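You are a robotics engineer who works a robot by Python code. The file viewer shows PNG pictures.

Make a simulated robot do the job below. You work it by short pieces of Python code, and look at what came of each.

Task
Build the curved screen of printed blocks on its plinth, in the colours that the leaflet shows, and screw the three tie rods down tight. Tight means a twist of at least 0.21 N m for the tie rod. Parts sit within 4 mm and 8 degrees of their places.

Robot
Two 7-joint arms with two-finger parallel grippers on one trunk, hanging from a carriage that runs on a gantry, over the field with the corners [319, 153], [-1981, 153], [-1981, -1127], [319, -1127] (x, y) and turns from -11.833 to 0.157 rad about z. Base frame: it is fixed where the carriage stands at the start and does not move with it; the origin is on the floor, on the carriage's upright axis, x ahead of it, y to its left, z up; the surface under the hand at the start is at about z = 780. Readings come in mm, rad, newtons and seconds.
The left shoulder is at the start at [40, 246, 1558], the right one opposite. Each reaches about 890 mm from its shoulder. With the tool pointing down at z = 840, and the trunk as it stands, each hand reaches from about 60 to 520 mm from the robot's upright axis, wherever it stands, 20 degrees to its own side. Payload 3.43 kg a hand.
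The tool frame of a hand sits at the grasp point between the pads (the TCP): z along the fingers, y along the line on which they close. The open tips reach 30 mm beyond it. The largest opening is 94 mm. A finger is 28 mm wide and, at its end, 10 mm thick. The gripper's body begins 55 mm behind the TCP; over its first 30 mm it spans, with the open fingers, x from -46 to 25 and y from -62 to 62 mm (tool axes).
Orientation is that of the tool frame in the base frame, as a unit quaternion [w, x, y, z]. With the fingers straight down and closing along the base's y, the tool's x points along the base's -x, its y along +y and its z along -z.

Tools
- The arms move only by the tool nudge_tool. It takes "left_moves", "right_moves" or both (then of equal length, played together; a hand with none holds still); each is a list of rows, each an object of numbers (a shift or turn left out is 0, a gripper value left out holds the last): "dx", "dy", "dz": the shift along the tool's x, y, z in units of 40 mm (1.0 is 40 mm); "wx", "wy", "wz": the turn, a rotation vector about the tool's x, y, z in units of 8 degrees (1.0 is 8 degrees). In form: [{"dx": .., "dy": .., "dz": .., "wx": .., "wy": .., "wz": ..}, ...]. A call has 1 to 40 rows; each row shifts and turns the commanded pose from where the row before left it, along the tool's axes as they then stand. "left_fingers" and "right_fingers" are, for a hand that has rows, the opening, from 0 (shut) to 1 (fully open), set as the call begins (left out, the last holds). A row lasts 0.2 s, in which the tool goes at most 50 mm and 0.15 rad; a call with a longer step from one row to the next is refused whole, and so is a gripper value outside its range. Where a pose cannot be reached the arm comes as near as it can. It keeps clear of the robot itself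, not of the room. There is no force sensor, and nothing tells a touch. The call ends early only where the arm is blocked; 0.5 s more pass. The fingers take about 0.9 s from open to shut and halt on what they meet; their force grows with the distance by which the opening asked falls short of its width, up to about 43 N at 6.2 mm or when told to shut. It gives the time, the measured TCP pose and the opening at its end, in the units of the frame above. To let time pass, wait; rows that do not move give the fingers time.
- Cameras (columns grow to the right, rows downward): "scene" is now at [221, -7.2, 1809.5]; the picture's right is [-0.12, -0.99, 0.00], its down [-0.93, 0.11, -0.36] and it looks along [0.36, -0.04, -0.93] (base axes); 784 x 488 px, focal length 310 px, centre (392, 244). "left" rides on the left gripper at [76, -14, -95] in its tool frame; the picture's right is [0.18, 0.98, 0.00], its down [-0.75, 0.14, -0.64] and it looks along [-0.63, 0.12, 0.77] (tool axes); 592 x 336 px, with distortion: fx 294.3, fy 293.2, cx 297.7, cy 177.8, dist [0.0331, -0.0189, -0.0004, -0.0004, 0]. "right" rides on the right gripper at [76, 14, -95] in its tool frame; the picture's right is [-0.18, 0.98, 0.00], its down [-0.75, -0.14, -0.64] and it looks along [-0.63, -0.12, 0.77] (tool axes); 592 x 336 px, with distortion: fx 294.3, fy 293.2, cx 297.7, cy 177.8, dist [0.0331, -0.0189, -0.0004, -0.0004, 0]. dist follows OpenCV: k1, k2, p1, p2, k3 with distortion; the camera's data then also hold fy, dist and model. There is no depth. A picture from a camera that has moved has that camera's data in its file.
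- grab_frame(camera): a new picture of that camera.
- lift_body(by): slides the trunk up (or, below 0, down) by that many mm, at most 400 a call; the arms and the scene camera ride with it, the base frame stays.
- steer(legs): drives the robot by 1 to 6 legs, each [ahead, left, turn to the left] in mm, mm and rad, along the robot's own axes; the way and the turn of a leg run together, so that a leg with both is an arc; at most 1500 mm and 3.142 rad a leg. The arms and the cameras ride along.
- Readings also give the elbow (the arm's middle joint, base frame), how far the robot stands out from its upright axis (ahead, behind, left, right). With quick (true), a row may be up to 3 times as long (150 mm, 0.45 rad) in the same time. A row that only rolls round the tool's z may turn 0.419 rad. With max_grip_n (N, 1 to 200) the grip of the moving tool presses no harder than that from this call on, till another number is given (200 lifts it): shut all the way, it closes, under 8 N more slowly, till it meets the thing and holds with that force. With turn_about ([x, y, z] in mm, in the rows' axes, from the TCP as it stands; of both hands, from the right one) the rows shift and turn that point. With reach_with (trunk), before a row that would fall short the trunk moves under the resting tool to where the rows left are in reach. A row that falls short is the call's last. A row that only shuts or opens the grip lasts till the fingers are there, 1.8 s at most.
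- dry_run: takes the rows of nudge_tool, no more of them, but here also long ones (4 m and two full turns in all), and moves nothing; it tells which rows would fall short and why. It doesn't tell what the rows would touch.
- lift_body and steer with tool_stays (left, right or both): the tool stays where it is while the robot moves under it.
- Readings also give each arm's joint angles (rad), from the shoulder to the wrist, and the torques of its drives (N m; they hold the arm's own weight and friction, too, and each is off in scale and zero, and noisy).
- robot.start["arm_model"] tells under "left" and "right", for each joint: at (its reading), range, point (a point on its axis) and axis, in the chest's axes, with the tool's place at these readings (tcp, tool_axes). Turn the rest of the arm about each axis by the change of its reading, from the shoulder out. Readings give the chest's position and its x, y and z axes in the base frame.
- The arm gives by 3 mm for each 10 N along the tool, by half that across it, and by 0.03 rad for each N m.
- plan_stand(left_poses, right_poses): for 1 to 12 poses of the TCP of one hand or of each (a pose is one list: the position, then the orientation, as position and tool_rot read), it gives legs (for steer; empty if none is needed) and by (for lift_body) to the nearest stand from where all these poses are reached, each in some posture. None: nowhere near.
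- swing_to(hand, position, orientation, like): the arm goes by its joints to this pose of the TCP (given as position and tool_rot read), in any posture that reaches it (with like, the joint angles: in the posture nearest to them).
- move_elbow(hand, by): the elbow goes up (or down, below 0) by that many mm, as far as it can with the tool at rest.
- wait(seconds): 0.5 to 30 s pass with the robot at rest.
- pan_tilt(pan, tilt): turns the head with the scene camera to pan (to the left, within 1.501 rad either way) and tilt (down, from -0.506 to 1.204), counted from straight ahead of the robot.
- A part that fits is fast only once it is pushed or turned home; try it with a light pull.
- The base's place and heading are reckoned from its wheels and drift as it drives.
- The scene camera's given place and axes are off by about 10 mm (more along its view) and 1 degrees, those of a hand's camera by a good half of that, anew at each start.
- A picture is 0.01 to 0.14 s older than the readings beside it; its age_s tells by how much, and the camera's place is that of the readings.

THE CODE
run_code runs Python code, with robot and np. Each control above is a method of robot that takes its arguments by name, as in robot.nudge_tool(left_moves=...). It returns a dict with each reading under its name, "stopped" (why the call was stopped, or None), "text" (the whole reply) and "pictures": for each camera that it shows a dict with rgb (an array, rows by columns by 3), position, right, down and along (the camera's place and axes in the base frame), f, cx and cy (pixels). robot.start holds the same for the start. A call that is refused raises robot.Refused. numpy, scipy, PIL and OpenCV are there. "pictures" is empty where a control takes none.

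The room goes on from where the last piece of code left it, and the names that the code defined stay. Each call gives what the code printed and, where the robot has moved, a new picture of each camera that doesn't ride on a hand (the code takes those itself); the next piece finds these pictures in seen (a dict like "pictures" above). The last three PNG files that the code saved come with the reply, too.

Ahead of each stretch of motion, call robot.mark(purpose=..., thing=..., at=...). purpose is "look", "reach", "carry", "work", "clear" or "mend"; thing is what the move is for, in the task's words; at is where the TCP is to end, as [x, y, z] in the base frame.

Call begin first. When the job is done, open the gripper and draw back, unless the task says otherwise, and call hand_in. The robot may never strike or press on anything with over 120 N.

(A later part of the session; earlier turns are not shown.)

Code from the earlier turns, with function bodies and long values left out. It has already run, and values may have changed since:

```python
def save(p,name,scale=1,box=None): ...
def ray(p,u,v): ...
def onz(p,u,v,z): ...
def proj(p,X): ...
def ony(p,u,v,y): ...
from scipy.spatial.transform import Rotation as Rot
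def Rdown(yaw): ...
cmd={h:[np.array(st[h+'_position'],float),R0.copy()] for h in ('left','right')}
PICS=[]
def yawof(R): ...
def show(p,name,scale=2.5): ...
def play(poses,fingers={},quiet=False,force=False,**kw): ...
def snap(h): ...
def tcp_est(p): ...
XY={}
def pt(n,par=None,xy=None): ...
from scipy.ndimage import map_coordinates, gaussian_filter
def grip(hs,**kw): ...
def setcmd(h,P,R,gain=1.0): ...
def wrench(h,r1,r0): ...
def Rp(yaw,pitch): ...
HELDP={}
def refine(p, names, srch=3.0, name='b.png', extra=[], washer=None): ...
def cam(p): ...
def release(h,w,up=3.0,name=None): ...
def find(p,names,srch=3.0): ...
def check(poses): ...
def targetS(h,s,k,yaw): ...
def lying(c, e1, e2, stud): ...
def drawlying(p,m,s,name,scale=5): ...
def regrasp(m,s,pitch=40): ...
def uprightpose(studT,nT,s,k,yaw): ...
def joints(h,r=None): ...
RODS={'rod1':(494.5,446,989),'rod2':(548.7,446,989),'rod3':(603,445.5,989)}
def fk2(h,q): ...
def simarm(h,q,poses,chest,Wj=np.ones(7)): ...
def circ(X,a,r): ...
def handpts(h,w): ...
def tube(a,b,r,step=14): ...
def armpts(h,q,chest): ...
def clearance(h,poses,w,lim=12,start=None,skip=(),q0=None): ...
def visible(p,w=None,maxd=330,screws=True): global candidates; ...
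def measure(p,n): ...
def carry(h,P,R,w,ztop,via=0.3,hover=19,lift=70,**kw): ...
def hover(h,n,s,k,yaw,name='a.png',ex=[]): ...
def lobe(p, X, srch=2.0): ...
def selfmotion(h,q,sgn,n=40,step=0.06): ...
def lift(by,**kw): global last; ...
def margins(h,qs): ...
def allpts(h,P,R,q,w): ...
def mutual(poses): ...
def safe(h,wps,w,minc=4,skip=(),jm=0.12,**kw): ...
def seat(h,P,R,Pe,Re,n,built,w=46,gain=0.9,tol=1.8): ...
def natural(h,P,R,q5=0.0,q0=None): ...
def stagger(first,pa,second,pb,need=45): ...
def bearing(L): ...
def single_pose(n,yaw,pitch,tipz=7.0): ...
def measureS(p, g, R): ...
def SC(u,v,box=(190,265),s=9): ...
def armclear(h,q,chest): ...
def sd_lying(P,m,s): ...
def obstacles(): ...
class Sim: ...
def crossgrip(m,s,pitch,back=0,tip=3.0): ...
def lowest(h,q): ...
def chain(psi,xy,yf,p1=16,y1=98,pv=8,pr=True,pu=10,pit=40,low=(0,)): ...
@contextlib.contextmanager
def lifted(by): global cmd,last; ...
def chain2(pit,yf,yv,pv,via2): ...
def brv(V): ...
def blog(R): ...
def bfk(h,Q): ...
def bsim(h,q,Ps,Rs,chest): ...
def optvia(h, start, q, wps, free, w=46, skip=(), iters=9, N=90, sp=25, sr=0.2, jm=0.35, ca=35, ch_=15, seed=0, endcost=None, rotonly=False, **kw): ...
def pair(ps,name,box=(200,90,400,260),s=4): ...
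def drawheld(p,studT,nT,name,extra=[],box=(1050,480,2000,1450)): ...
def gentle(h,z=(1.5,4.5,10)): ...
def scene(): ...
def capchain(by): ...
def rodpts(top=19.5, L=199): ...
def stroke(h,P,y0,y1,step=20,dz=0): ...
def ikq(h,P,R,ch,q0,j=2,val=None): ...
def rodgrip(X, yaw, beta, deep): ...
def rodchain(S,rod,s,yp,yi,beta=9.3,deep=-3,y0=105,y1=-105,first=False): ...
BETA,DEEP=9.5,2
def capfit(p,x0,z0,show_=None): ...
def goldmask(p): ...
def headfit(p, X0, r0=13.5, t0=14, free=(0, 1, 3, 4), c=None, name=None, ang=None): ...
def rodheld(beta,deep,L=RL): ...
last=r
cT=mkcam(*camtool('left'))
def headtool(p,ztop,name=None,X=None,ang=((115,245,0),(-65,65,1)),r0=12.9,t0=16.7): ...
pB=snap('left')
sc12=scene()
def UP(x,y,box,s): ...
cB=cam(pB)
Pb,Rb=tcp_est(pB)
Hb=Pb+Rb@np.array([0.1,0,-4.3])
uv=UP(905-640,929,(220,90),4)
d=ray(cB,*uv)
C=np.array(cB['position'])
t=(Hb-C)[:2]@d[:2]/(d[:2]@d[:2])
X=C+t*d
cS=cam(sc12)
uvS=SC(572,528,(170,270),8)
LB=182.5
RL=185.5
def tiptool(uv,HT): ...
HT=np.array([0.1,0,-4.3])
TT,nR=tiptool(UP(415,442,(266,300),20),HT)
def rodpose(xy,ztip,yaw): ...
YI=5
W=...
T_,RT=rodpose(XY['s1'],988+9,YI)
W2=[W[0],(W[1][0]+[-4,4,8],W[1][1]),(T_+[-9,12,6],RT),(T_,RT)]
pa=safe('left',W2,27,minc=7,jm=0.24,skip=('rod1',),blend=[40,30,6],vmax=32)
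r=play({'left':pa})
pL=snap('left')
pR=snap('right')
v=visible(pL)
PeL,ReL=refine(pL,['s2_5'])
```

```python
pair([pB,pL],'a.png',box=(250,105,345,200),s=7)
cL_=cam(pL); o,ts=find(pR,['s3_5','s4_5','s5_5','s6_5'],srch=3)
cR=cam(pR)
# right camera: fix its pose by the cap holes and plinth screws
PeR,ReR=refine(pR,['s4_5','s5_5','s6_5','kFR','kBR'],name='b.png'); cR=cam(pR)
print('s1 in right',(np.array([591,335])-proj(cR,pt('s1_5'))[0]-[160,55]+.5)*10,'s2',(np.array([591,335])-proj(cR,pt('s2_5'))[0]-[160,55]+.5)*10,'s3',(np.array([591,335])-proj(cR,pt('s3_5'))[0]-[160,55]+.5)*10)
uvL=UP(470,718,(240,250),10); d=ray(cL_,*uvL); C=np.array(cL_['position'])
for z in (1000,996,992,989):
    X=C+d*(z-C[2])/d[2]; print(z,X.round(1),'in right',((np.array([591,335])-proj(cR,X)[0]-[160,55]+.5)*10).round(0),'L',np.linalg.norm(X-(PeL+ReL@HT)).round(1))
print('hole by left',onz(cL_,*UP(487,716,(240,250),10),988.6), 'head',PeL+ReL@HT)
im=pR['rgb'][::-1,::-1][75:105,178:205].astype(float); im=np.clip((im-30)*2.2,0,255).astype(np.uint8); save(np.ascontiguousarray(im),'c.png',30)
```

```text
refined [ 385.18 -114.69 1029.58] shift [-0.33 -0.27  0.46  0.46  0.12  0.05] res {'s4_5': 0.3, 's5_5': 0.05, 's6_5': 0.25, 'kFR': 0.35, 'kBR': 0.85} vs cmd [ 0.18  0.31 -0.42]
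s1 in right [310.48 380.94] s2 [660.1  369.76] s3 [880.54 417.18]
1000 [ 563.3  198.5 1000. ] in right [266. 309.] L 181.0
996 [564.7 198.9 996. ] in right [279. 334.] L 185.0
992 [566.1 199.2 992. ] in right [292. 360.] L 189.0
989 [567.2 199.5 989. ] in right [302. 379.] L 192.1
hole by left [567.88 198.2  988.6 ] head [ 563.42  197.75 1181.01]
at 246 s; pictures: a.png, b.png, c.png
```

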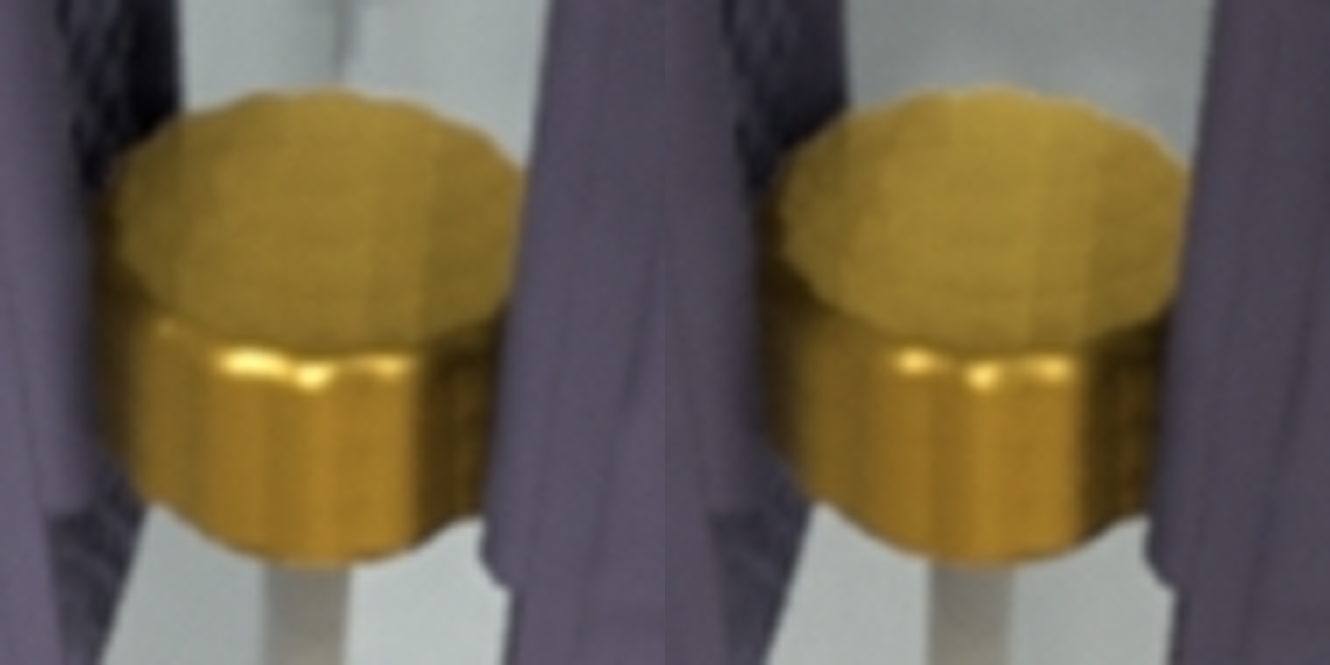

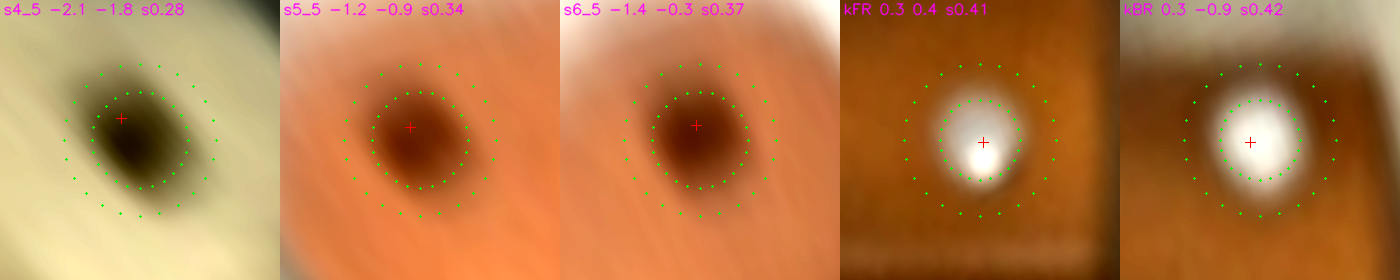

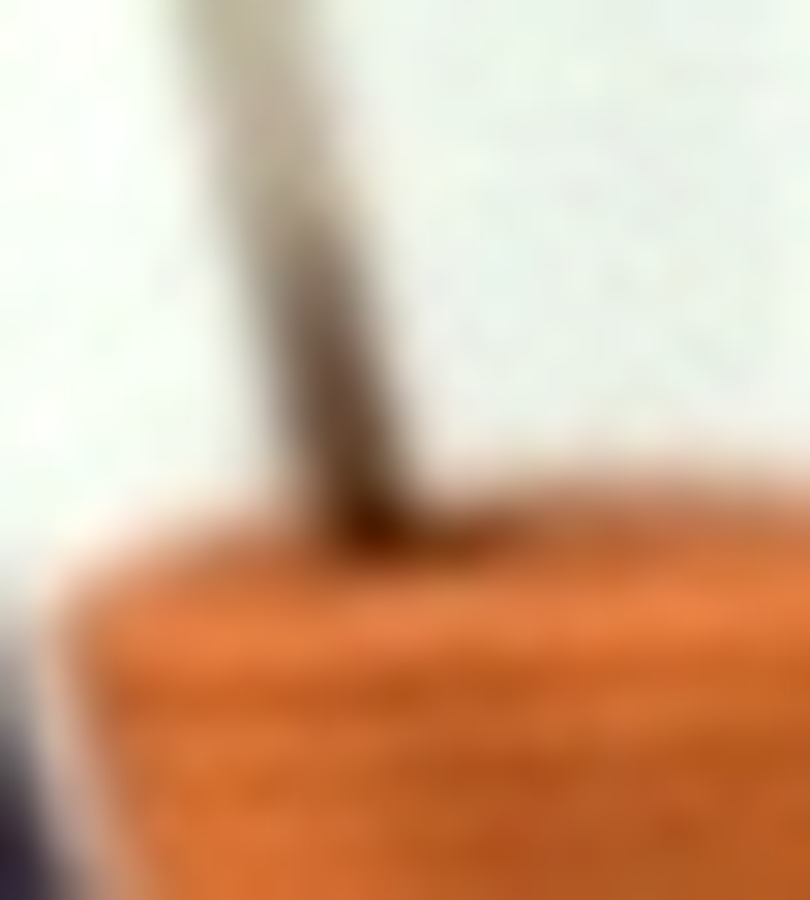

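```python
LB=190.; RL=193.; TT,nR=tiptool(UP(470,718,(240,250),10),HT); print(TT,np.degrees(np.arctan2(nR[0],nR[2])))
HX=np.array([567.7,198.1]); setcmd('left',PeL,ReL,1.0)
P1,RT=rodpose(HX,989.5,YI); print(P1-cmd['left'][0])
rows=[(P1,RT),(P1,RT)]+[(rodpose(HX,z,YI)[0],RT) for z in (986,980,971,962,958)]
robot.mark(purpose='carry',thing='first tie rod into hole s1',at=rodpose(HX,826,YI)[0].round(0).tolist())
r0_=last; r=play({'left':rows},force=True)
def rodview(name,ref=('s2_5',)):
    p=snap('left'); P,R=refine(p,list(ref),name=None); H=P+R@HT; T=P+R@TT; print(' head',H.round(1),'tip',T.round(1))
    c=cam(p); uv=np.array([591,335])-proj(c,np.r_[HX,988.6])[0]; u,v=int(uv[0]),int(uv[1]); v0=min(v-45,336-90)
    save(np.ascontiguousarray(p['rgb'][::-1,::-1]),name,9,(u-50,v0,u+100,v0+90)); return p,P,R
pL,PeL,ReL=rodview('a.png'); pair([pB,pL],'b.png',box=(250,105,345,260),s=5)
```

```text
[ 28.45  -0.11 183.57] 8.582552820415046
[4.22 0.32 1.48]
left pos [ 571.8  199.7 1147. ] d [3.36 1.53 0.24] drot(deg) [-0.18 -0.04  0.05] yaw 5.1 w 26.9 elb [189.7, 247.3, 1283.1] q [-0.103, 0.012, -0.093, 1.904, -0.23, -1.655, 0.405]
 t 247.4 chest [153.5, 1.0, 1624.8] stopped None
refined [ 569.94  197.58 1148.01] shift [-0.95 -1.85 -0.11 -0.23  0.16 -0.08] res {'s2_5': 0.15} vs cmd [ 1.5  -0.59  1.25]
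 head [ 569.2  197.5 1152.3] tip [569.3 196.6 962.3]
at 247 s; pictures: scene, a.png, b.png
```

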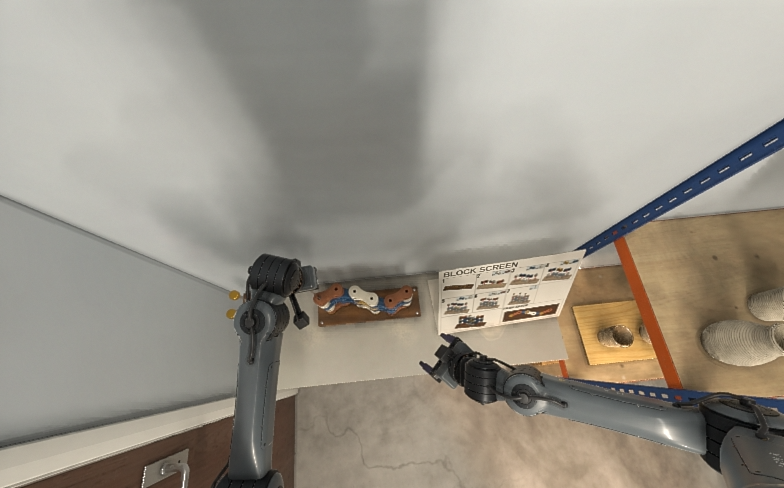

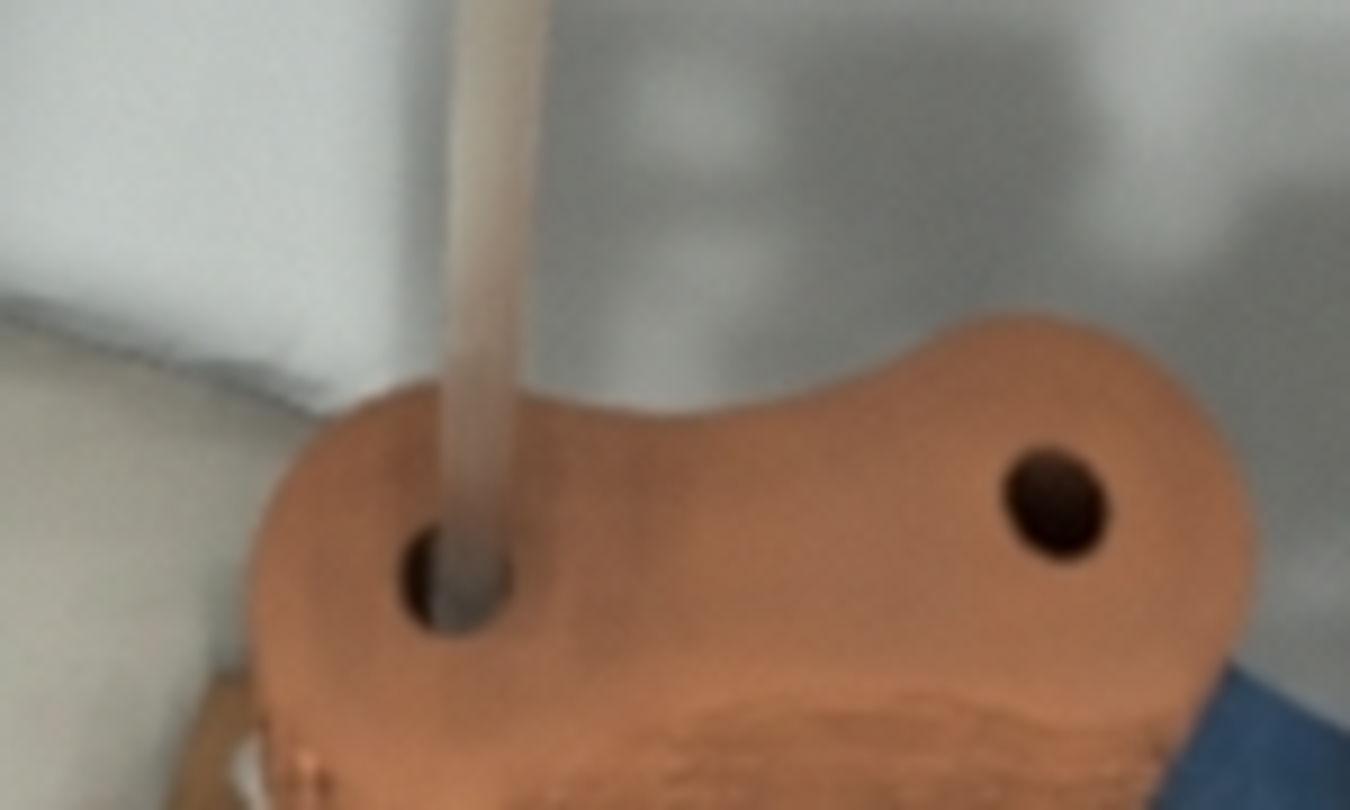

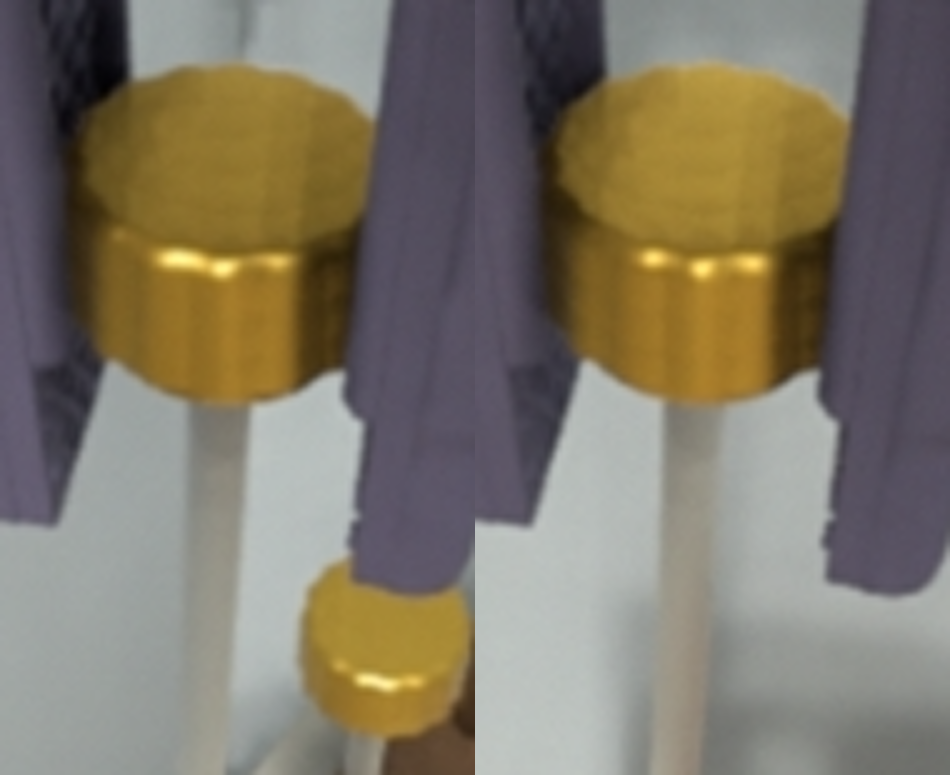

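```python
setcmd('left',PeL,ReL,0.75)
r=play({'left':[(rodpose(HX,z,YI)[0],RT) for z in (952,938,920,902,888,883)]},force=True,quiet=True)
pL,PeL,ReL=rodview('a.png'); pair([pB,pL],'b.png',box=(250,105,345,260),s=5); print(last['left_width'])
print(headtool(pL,(PeL+ReL@HT)[2]+8.3,X=HX,ang=((150,225,0),(-40,40,1)))[1])
```

```text
refined [ 569.23  198.68 1071.93] shift [-0.52 -1.53 -0.06 -0.11  0.05 -0.06] res {'s2_5': 0.1} vs cmd [0.79 0.51 0.16]
 head [ 568.5  198.6 1076.2] tip [568.5 197.9 886.2]
26.9
[ 0.24  0.13 -4.32]
at 249 s; pictures: scene, a.png, b.png
```

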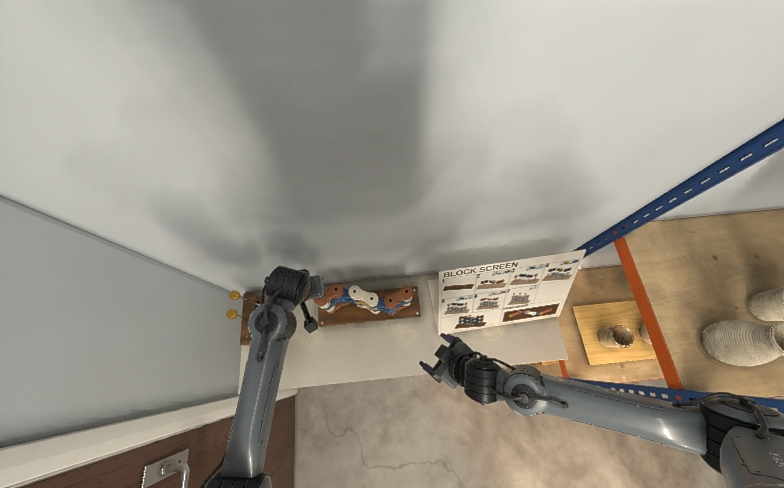

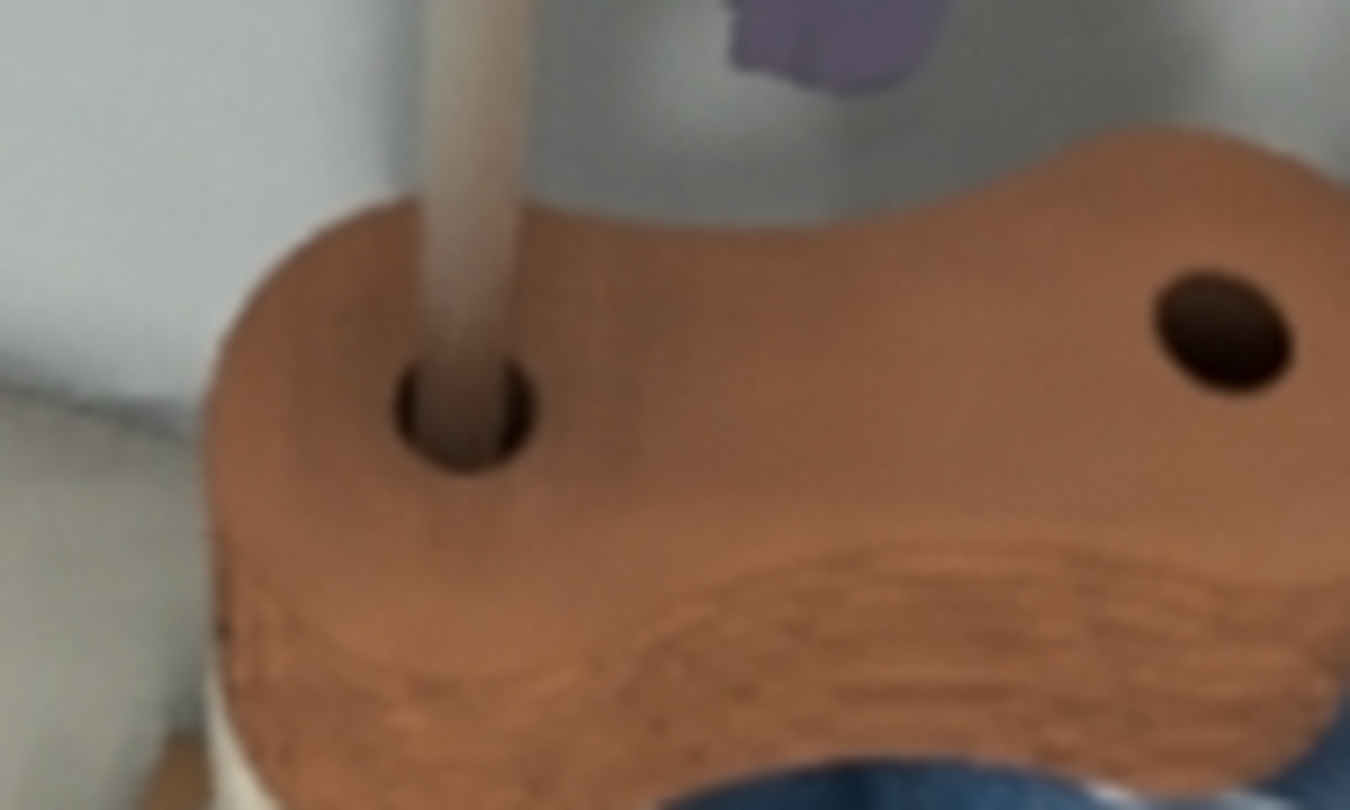

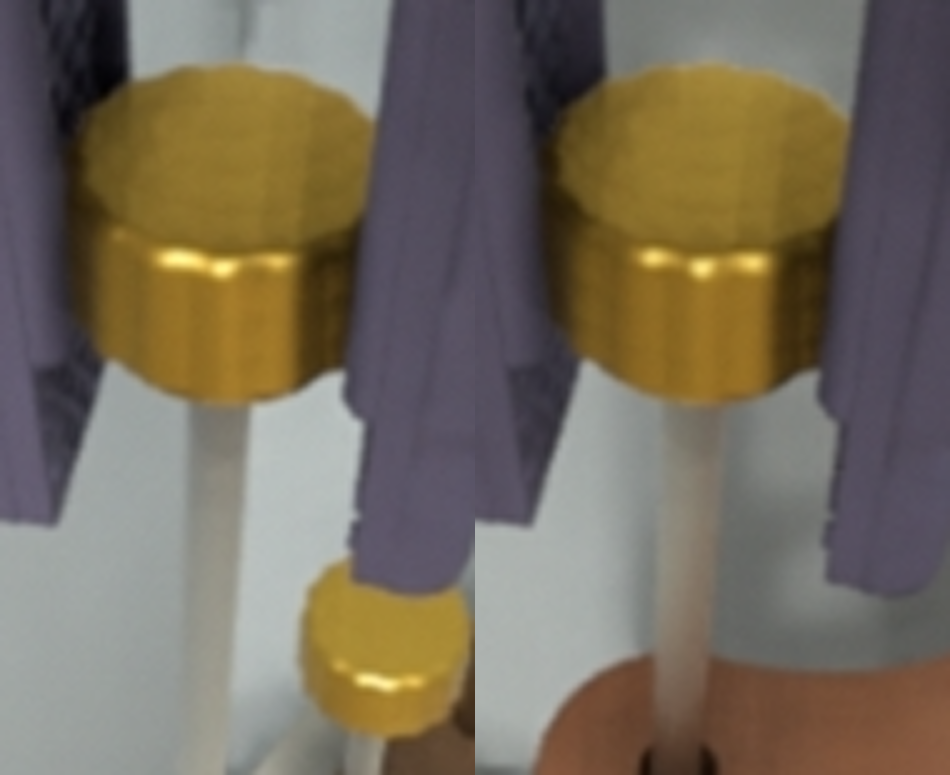

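```python
setcmd('left',PeL,ReL,0.7)
r=play({'left':[(rodpose(HX,z,YI)[0],RT) for z in (874,858,845,837,834.5)]},force=True,quiet=True)
pL=snap('left'); Pe,Re=tcp_est(pL); print(Pe,(Pe+Re@HT)); hv=headtool(pL,(Pe+Re@HT)[2]+8.3,X=HX,ang=((150,225,0),(-40,40,1)))[1]; print(hv)
assert np.abs(hv-HT).max()<1.2
robot.mark(purpose='work',thing='first tie rod',at=cmd['left'][0].round(0).tolist())
release('left',42,up=1.0)
pL3=snap('left'); pR=snap('right'); pair([pL,pL3],'a.png',box=(200,90,420,300),s=3.5); save(np.ascontiguousarray(pR['rgb'][::-1,::-1]),'c.png',10,(160,55,280,125))
```

```text
[ 569.88  200.13 1023.53] [ 569.15  200.06 1027.76]
[ 0.15  0.01 -4.31]
left open 41.8
at 251 s; pictures: scene, a.png, c.png
```

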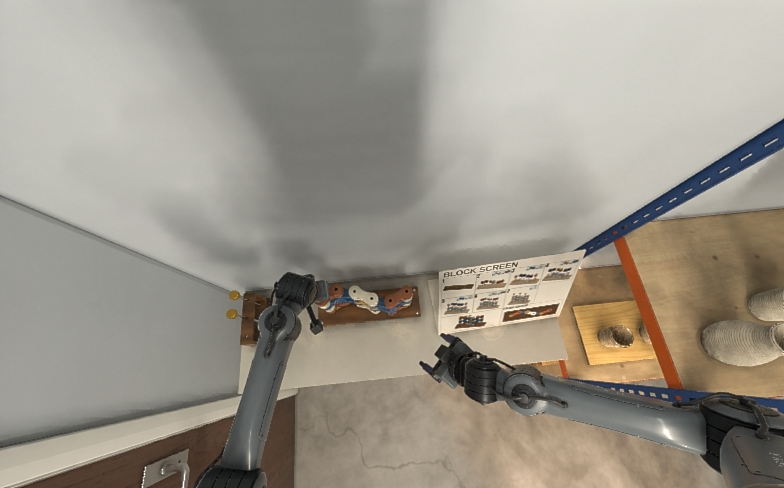

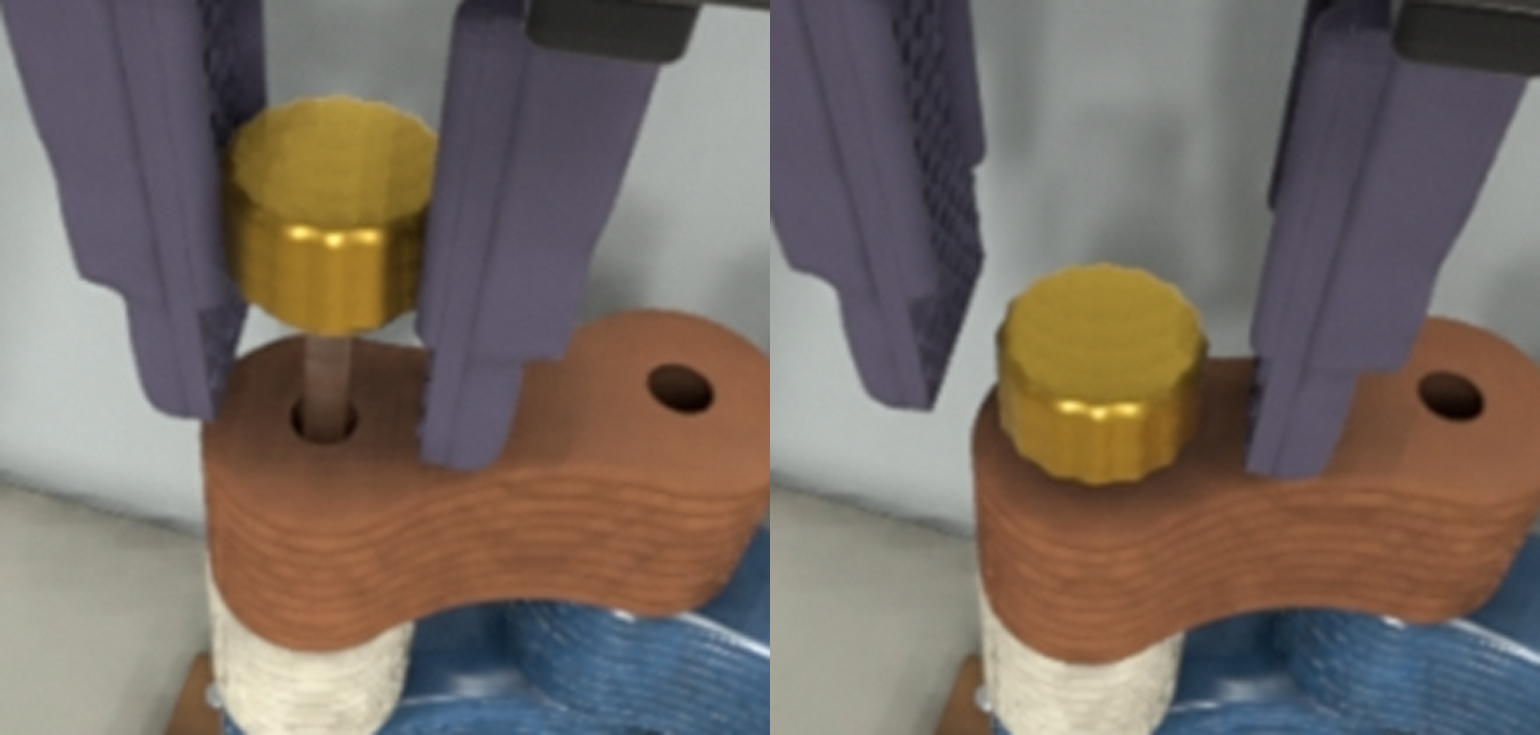

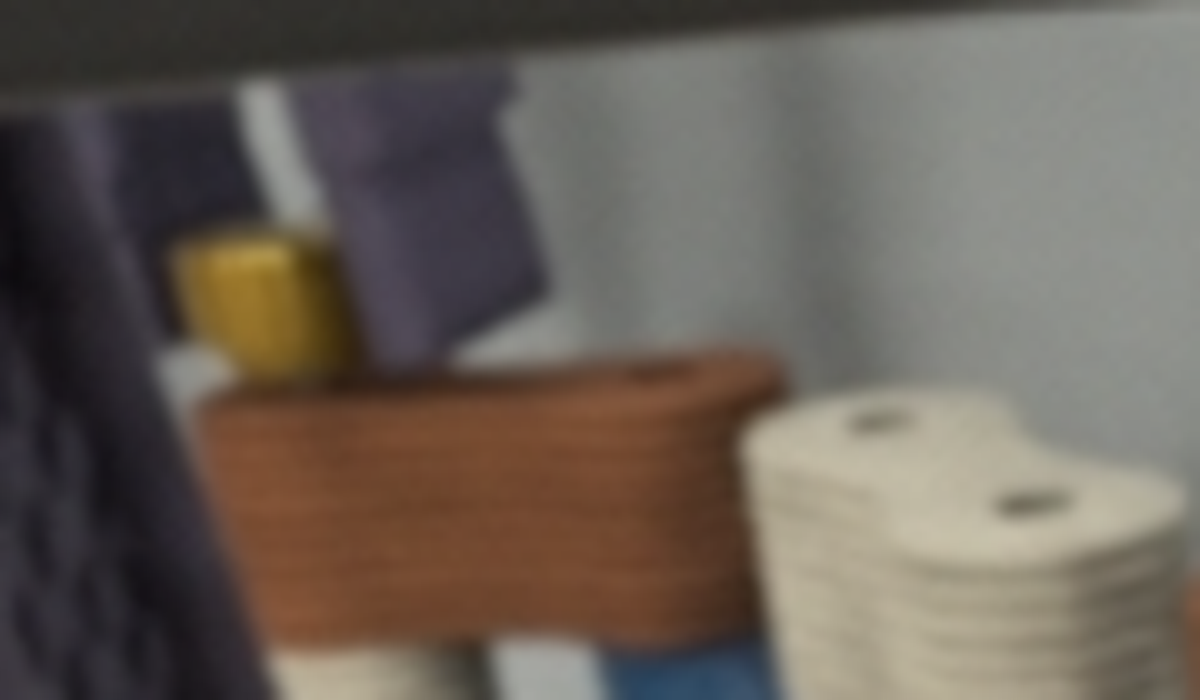

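```python
PeL,ReL=refine(pL3,['s2_5'],name=None)
cL_=cam(pL3)
for z in (1005,1007,1009,1011): print(headfit(pL3,np.r_[HX,z],r0=12.9,t0=16.7,free=(0,1),name='b.png' if z==1009 else None,ang=((105,255,0),(-70,70,1))))
cR=dict(cam(PICS[[p['id'] for p in PICS if p['hand']=='right' and 'ref' in p][-1]])); cR['rgb']=pR['rgb']
print(headfit(pR,np.r_[HX,1009],r0=12.9,t0=16.7,free=(2,),c=cR,name='c.png',ang=((150,250,0),(-60,30,1))))
U_=np.r_[HX,1022.]
S=Sim('left')
for y0,y1 in ((110,-110),):
    ps=[(cmd['left'][0]+(U_-cmd['left'][0])*min(1,t*2.5)+[0,0,3*np.sin(np.pi*t)],Rp(YI+(y0-YI)*t,8.6*max(0,1-t*2.5))) for t in np.linspace(0,1,8)[1:]]
    print(clearance('left',ps,42,lim=25),clearance.q[-1].round(2),margins('left',clearance.q).round(2)); q=clearance.q[-1]
    ps2=stroke('left',U_,y0,y1,20); print(clearance('left',ps2,27,lim=25,start=ps[-1],q0=q),margins('left',clearance.q).round(2)); [print(round(yawof(R)),q.round(2)) for (P,R),q in zip(ps2,clearance.q)]
print(last['left_joint torques'])
```

```text
refined [ 569.69  198.33 1024.51] shift [-0.49 -1.37 -0.08 -0.03  0.02 -0.05] res {'s2_5': 0.1} vs cmd [1.25 0.16 0.25]
(array([ 572.09,  198.6 , 1005.  ,   12.9 ,   16.7 ]), np.float64(0.42))
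(array([ 570.36,  198.18, 1007.  ,   12.9 ,   16.7 ]), np.float64(0.45))
(array([ 568.1 ,  197.53, 1009.  ,   12.9 ,   16.7 ]), np.float64(0.46))
(array([ 566.03,  197.17, 1011.  ,   12.9 ,   16.7 ]), np.float64(0.49))
(array([ 567.7 ,  198.1 , 1009.24,   12.9 ,   16.7 ]), np.float64(0.21))
[(4.5, 'fingers', 'cL', 'row 0')] [ 0.01 -0.1  -0.15  1.42  0.69 -1.42  1.39] [1.09 0.3  2.36 0.98 0.78 0.55 1.61]
[(3.6, 'fingers', 'cL', 'row 0')] [1.13 0.33 2.31 1.03 0.37 0.55 1.79]
90 [-0.01 -0.07 -0.16  1.45  0.52 -1.43  1.21]
70 [-0.02 -0.04 -0.16  1.47  0.35 -1.45  1.03]
50 [-0.03 -0.02 -0.14  1.48  0.18 -1.45  0.84]
30 [-0.03  0.   -0.13  1.48  0.01 -1.45  0.65]
10 [-0.02  0.02 -0.12  1.48 -0.16 -1.45  0.45]
-10 [-0.01  0.04 -0.11  1.47 -0.33 -1.45  0.26]
-30 [ 0.01  0.06 -0.1   1.45 -0.5  -1.44  0.08]
-50 [ 0.03  0.09 -0.11  1.43 -0.67 -1.42 -0.1 ]
-70 [ 0.07  0.13 -0.13  1.4  -0.83 -1.39 -0.28]
-90 [ 0.11  0.17 -0.18  1.37 -0.98 -1.35 -0.44]
-110 [ 0.16  0.23 -0.26  1.34 -1.09 -1.28 -0.62]
[8.62, 0.43, 0.0, 8.04, 0.19, 0.14, -0.01]
at 251 s; pictures: b.png, c.png
```

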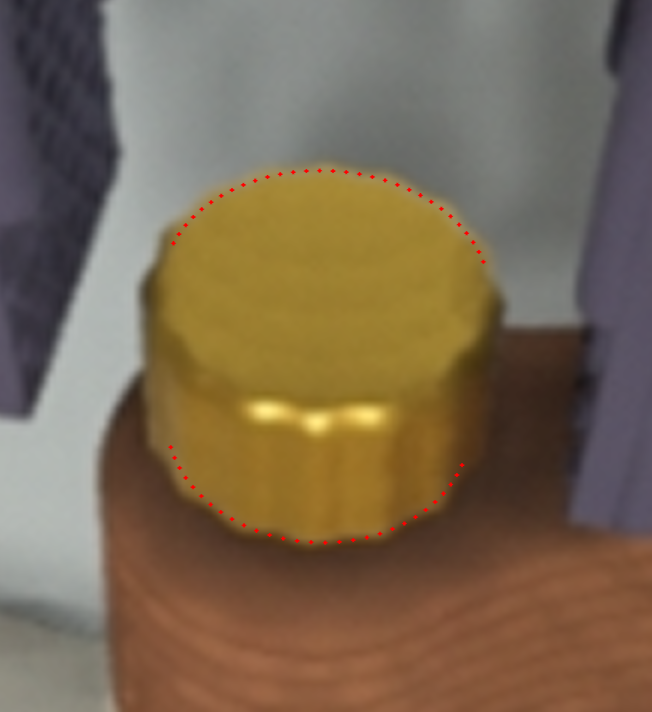

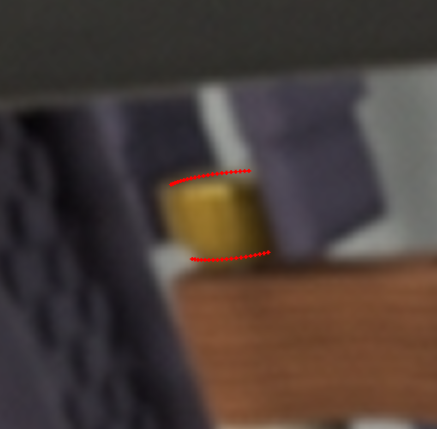

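```python
setcmd('left',PeL,ReL,0.8)
def rolls(P,y0,y1,step=22):
    n=int(np.ceil(abs(y1-y0)/step))+1; w=np.ones(n); w[0]=0.55; w[-1]=0.45; t=np.cumsum(w)/w.sum()
    return [(P.copy(),Rdown(y0+(y1-y0)*a)) for a in t]
ZS=1023.; U_=np.r_[HX,ZS]; P0,R0_=cmd['left']
ps=[((P0+U_)/2+[0,0,0.5],Rp(YI+4,4.3)),(U_.copy(),Rdown(YI+10))]+rolls(U_,YI+10,110)
print(clearance('left',ps,42,lim=25),margins('left',clearance.q).min())
robot.mark(purpose='work',thing='first tie rod',at=U_.round(0).tolist())
r=play({'left':ps})
def headnow(p,ztop,name=None):
    # head in the tool frame, for an upright hand
    P,R=tcp_est(p); x,sc=headfit(p,np.r_[P[:2],ztop],r0=12.9,t0=16.7,free=(0,1),name=name,ang=((120,240,0),(-55,55,1))); return (R.T@(x[:3]-P)).round(2),(x[:2]-P[:2]).round(2),round(P[2],1),sc
pL=snap('left'); print(headnow(pL,1009.2,'b.png')); show(pL,'a.png',2); print(r['left_joint torques'])
```

```text
[(4.6, 'fingers', 'cL', 'row 1')] 0.306053255241667
left pos [ 569.2  200.1 1023. ] d [1.5 2.  0. ] drot(deg) [ 0.12 -0.23  0.11] yaw 110.1 w 41.8 elb [228.6, 210.8, 1288.0] q [0.007, -0.089, -0.155, 1.435, 0.637, -1.424, 1.443]
 t 253.1 chest [153.5, 0.9, 1625.0] stopped None
(array([-0.5 ,  1.72, 14.23]), array([-1.73, -0.12]), np.float64(1023.4), np.float64(0.41))
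[10.19, -2.21, -1.84, 7.54, 0.04, -0.09, -0.01]
at 253 s; pictures: scene, b.png, a.png
```

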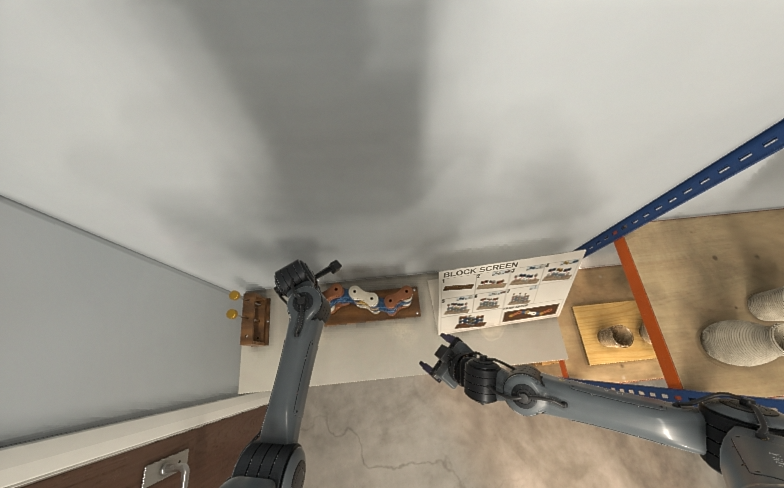

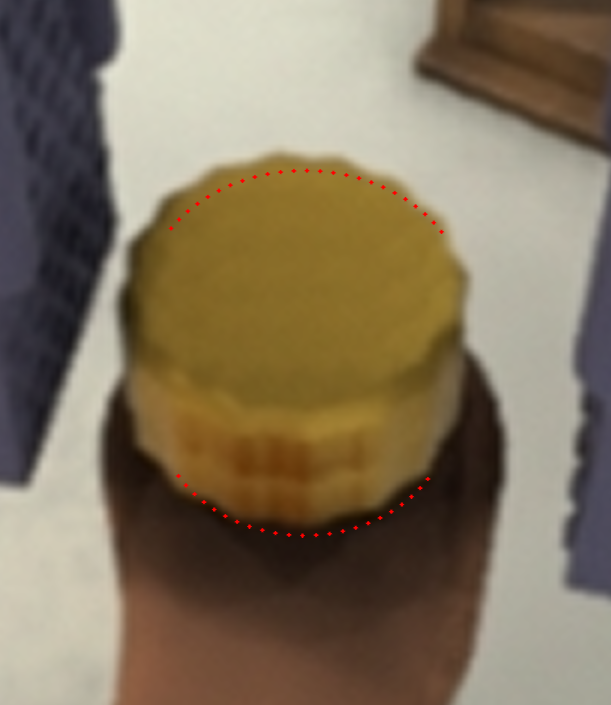

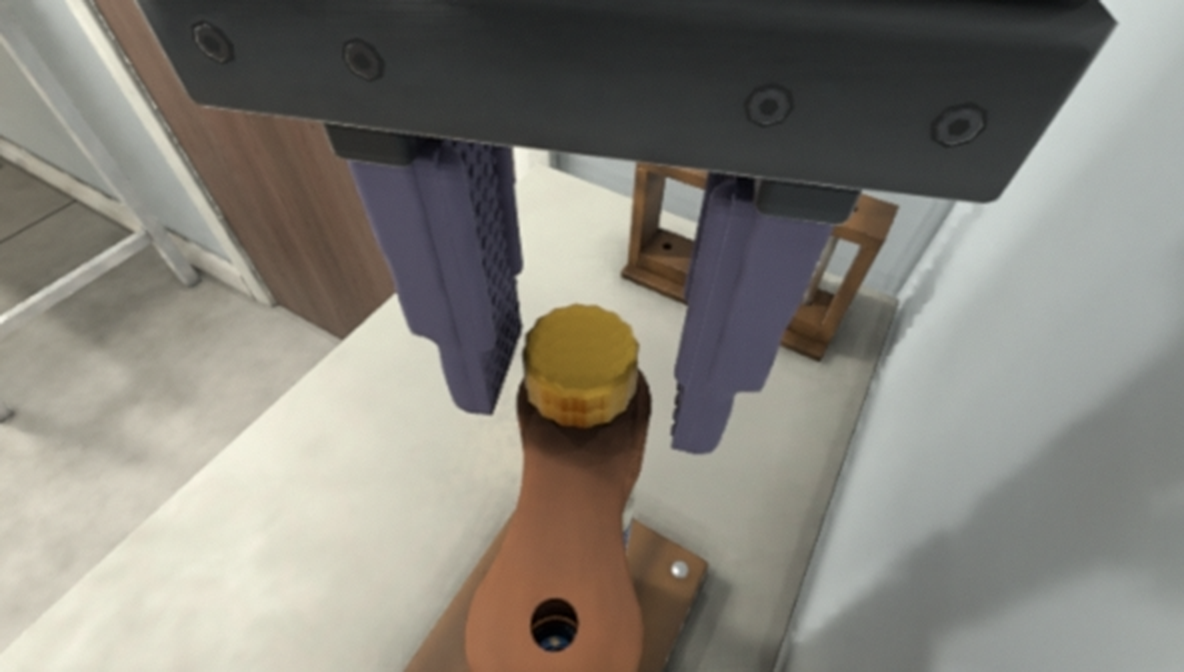

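```python
def goldmask(p):
    im=gaussian_filter(p['rgb'].astype(float),(0.5,0.5,0)); return np.minimum((im[...,1]-im[...,2])/(im.mean(2)+30),0.5)*2
print(headnow(pL,1009.2,'b.png')); PeL,ReL=refine(pL,['s2_5'],name=None); x,sc=headfit(pL,np.r_[HX,1009.2],r0=12.9,t0=16.7,free=(0,1),ang=((120,240,0),(-55,55,1))); print(x,sc)
off=x[:2]-PeL[:2]; print('offset',off)
assert np.abs(off).max()<3
cmd['left'][0]=np.r_[HX-0.85*off,cmd['left'][0][2]]
r=play({'left':[(U_.copy(),Rdown(110))]},{'left':0},force=True,quiet=True,max_grip_n=20)
if r['left_width']>28.5: r=grip(['left'],quiet=True)
t0_=r; print(r['left_width'],r['left_joint torques'],r['clock'])
U1=U_-[0,0,1.5]
r=play({'left':[(U1,Rdown(110))]+rolls(U1,110,-110,16)})
print(r['left_joint torques'],wrench('left',r,t0_))
pL=snap('left'); show(pL,'a.png',2); print(headnow(pL,1008.2,'b.png'))
```

```text
(array([-1.43,  2.79, 14.22]), array([-3.05,  0.4 ]), np.float64(1023.4), np.float64(0.59))
refined [ 568.5   197.63 1023.38] shift [-0.39 -1.56 -0.06 -0.04  0.02 -0.05] res {'s2_5': 0.05} vs cmd [ 0.8  -0.47  0.38]
[ 565.48  197.99 1009.2    12.9    16.7 ] 0.59
offset [-3.02  0.36]
Traceback (most recent call last):
  File "code193", line 5, in <module>
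    assert np.abs(off).max()<3
           ^^^^^^^^^^^^^^^^^^^
AssertionError
at 253 s; pictures: b.png
```

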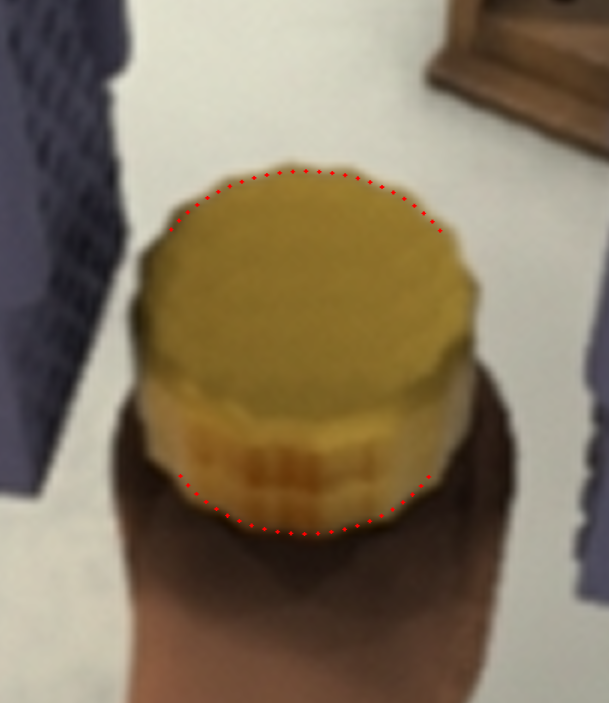

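```python
HX=np.array([567.5,198.0]); ZS=1024.; U_=np.r_[HX,ZS]
cmd['left'][0]=cmd['left'][0]+0.9*(PeL-cmd['left'][0])
robot.mark(purpose='work',thing='first tie rod',at=U_.round(0).tolist())
r=play({'left':[(U_.copy(),Rdown(110))]*2},{'left':0},force=True,quiet=True,max_grip_n=20)
if r['left_width']>28.5: r=grip(['left'],quiet=True)
t0_=r; print(r['left_width'],r['left_joint torques'],r['clock']); pS=snap('left'); print(headnow(pS,1011))
U1=U_-[0,0,1.5]
r=play({'left':[(U1,Rdown(110))]+rolls(U1,110,-110,16)})
print(r['left_joint torques'],wrench('left',r,t0_))
pL=snap('left'); pair([pS,pL],'a.png',box=(200,100,400,300),s=3.5); print(headnow(pL,1010,'b.png'))
pR2=snap('right'); pair([pR,pR2],'c.png',box=(165,60,235,115),s=10)
```

```text
26.9 [11.26, -2.51, -1.62, 8.33, -0.16, 0.43, -0.04] 254.4
(array([ 1.  , -0.13, 12.62]), array([ 0.48, -0.91]), np.float64(1023.6), np.float64(0.64))
left pos [ 566.4  197.1 1023.1] d [-1.1 -0.9  0.6] drot(deg) [ 0.03  0.16 -0.04] yaw -110.0 w 26.9 elb [278.0, 320.5, 1306.4] q [0.173, 0.244, -0.286, 1.332, -1.134, -1.262, -0.555]
 t 258.0 chest [153.3, 0.8, 1625.0] stopped None
[13.1, 3.87, 2.69, 6.23, 0.5, -0.28, -0.11] (array([ 8.22, 12.3 , -2.39]), array([14.36,  3.53,  2.4 ]), array([ 1.34, -2.31,  0.07]))
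(array([ 0.12,  0.07, 13.73]), array([0.07, 0.11]), np.float64(1023.7), np.float64(0.53))
at 258 s; pictures: scene, a.png, b.png, c.png
```

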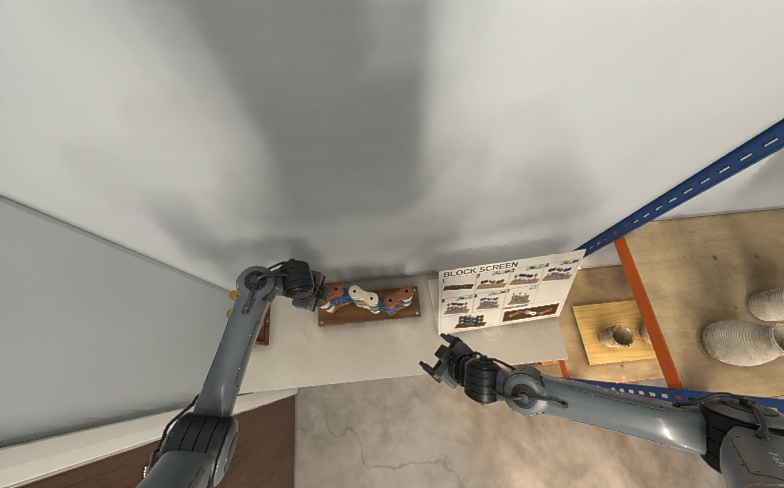

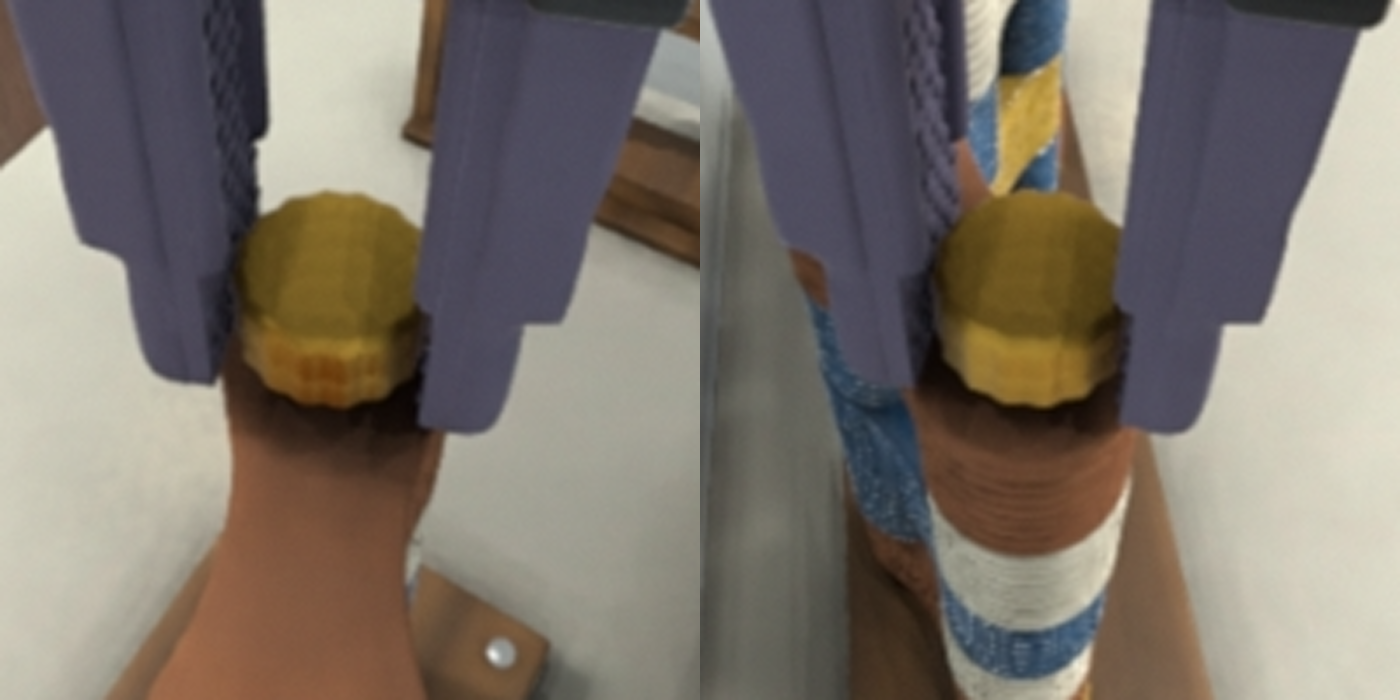

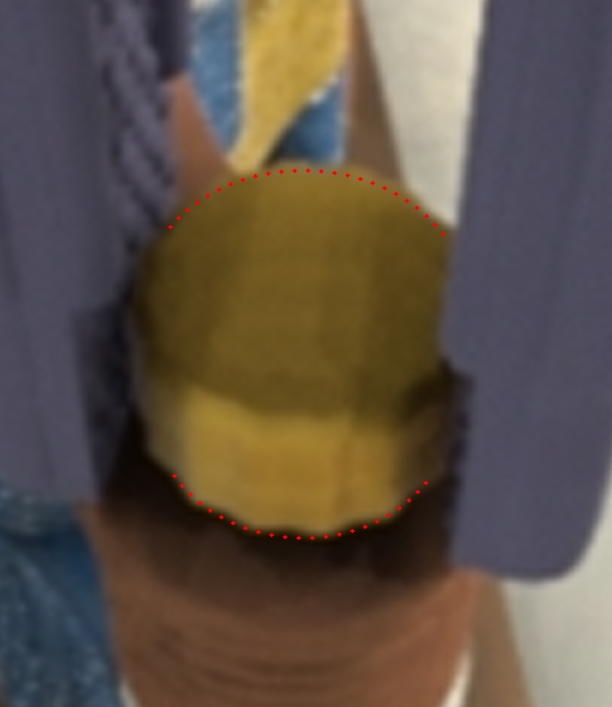

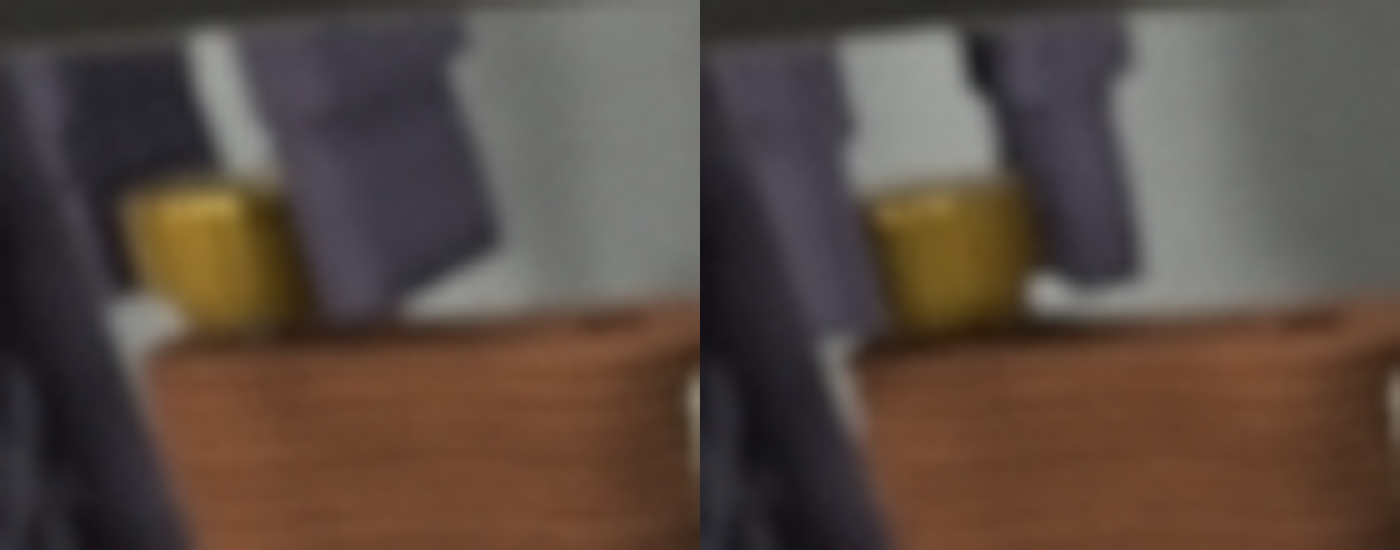

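```python
cRfix=dict(cR)
def headR(p,X=None,z0=1010):
    c=dict(cRfix); c['rgb']=p['rgb']; G=goldmask(p); X=HX if X is None else X; C=np.array(c['position']); e=np.r_[X-C[:2],0]; e/=np.linalg.norm(e); t=np.array([-e[1],e[0],0])
    zs=np.arange(980,1022,0.1); out=[]
    for o in (-6,0,6):
        pts=np.r_[X,0]+o*t+zs[:,None]*np.array([0,0,1.]); uv=proj(c,pts); g=map_coordinates(G,[uv[:,1],uv[:,0]],order=3); m=g>0.5*g.max()
        out.append((round(float(zs[m].min()),1),round(float(zs[m].max()),1)))
    return out
print(headR(pR),headR(pR2))
def back(P,y0,y1,w=38):
    Pc,Rc=cmd['left']; return play({'left':[(Pc.copy(),Rc)]+[(P.copy(),Rdown(y0))]+rolls(P,y0,y1,22.5)},{'left':w},force=True,quiet=True)
r=back(U_,-110,110); print(r['left_width'],r['clock'])
pL=snap('left'); print(headnow(pL,1010)); PeL,ReL=refine(pL,['s2_5'],name=None)
print(headfit(pL,np.r_[HX,1010],r0=12.9,t0=16.7,free=(0,1),ang=((120,240,0),(-55,55,1)),name='b.png'))
pR3=snap('right'); print(headR(pR3)); pair([pR,pR3],'c.png',box=(165,60,235,115),s=10); show(pL,'a.png',2)
```

```text
[(980.0, 1007.5), (988.7, 1009.5), (987.5, 1009.9)] [(988.1, 1008.0), (987.2, 1008.3), (987.2, 1008.0)]
38.1 261.5
(array([ 0.58,  1.55, 13.35]), array([-1.2 , -1.06]), np.float64(1023.4), np.float64(0.61))
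refined [ 567.97  198.12 1023.29] shift [-0.39 -2.05 -0.07 -0.05  0.02 -0.06] res {'s2_5': 0.05} vs cmd [ 0.47  0.12 -0.71]
(array([ 566.81,  196.99, 1010.  ,   12.9 ,   16.7 ]), np.float64(0.61))
[(988.1, 1008.3), (980.0, 988.3), (980.0, 985.8)]
at 261 s; pictures: scene, b.png, c.png, a.png
```

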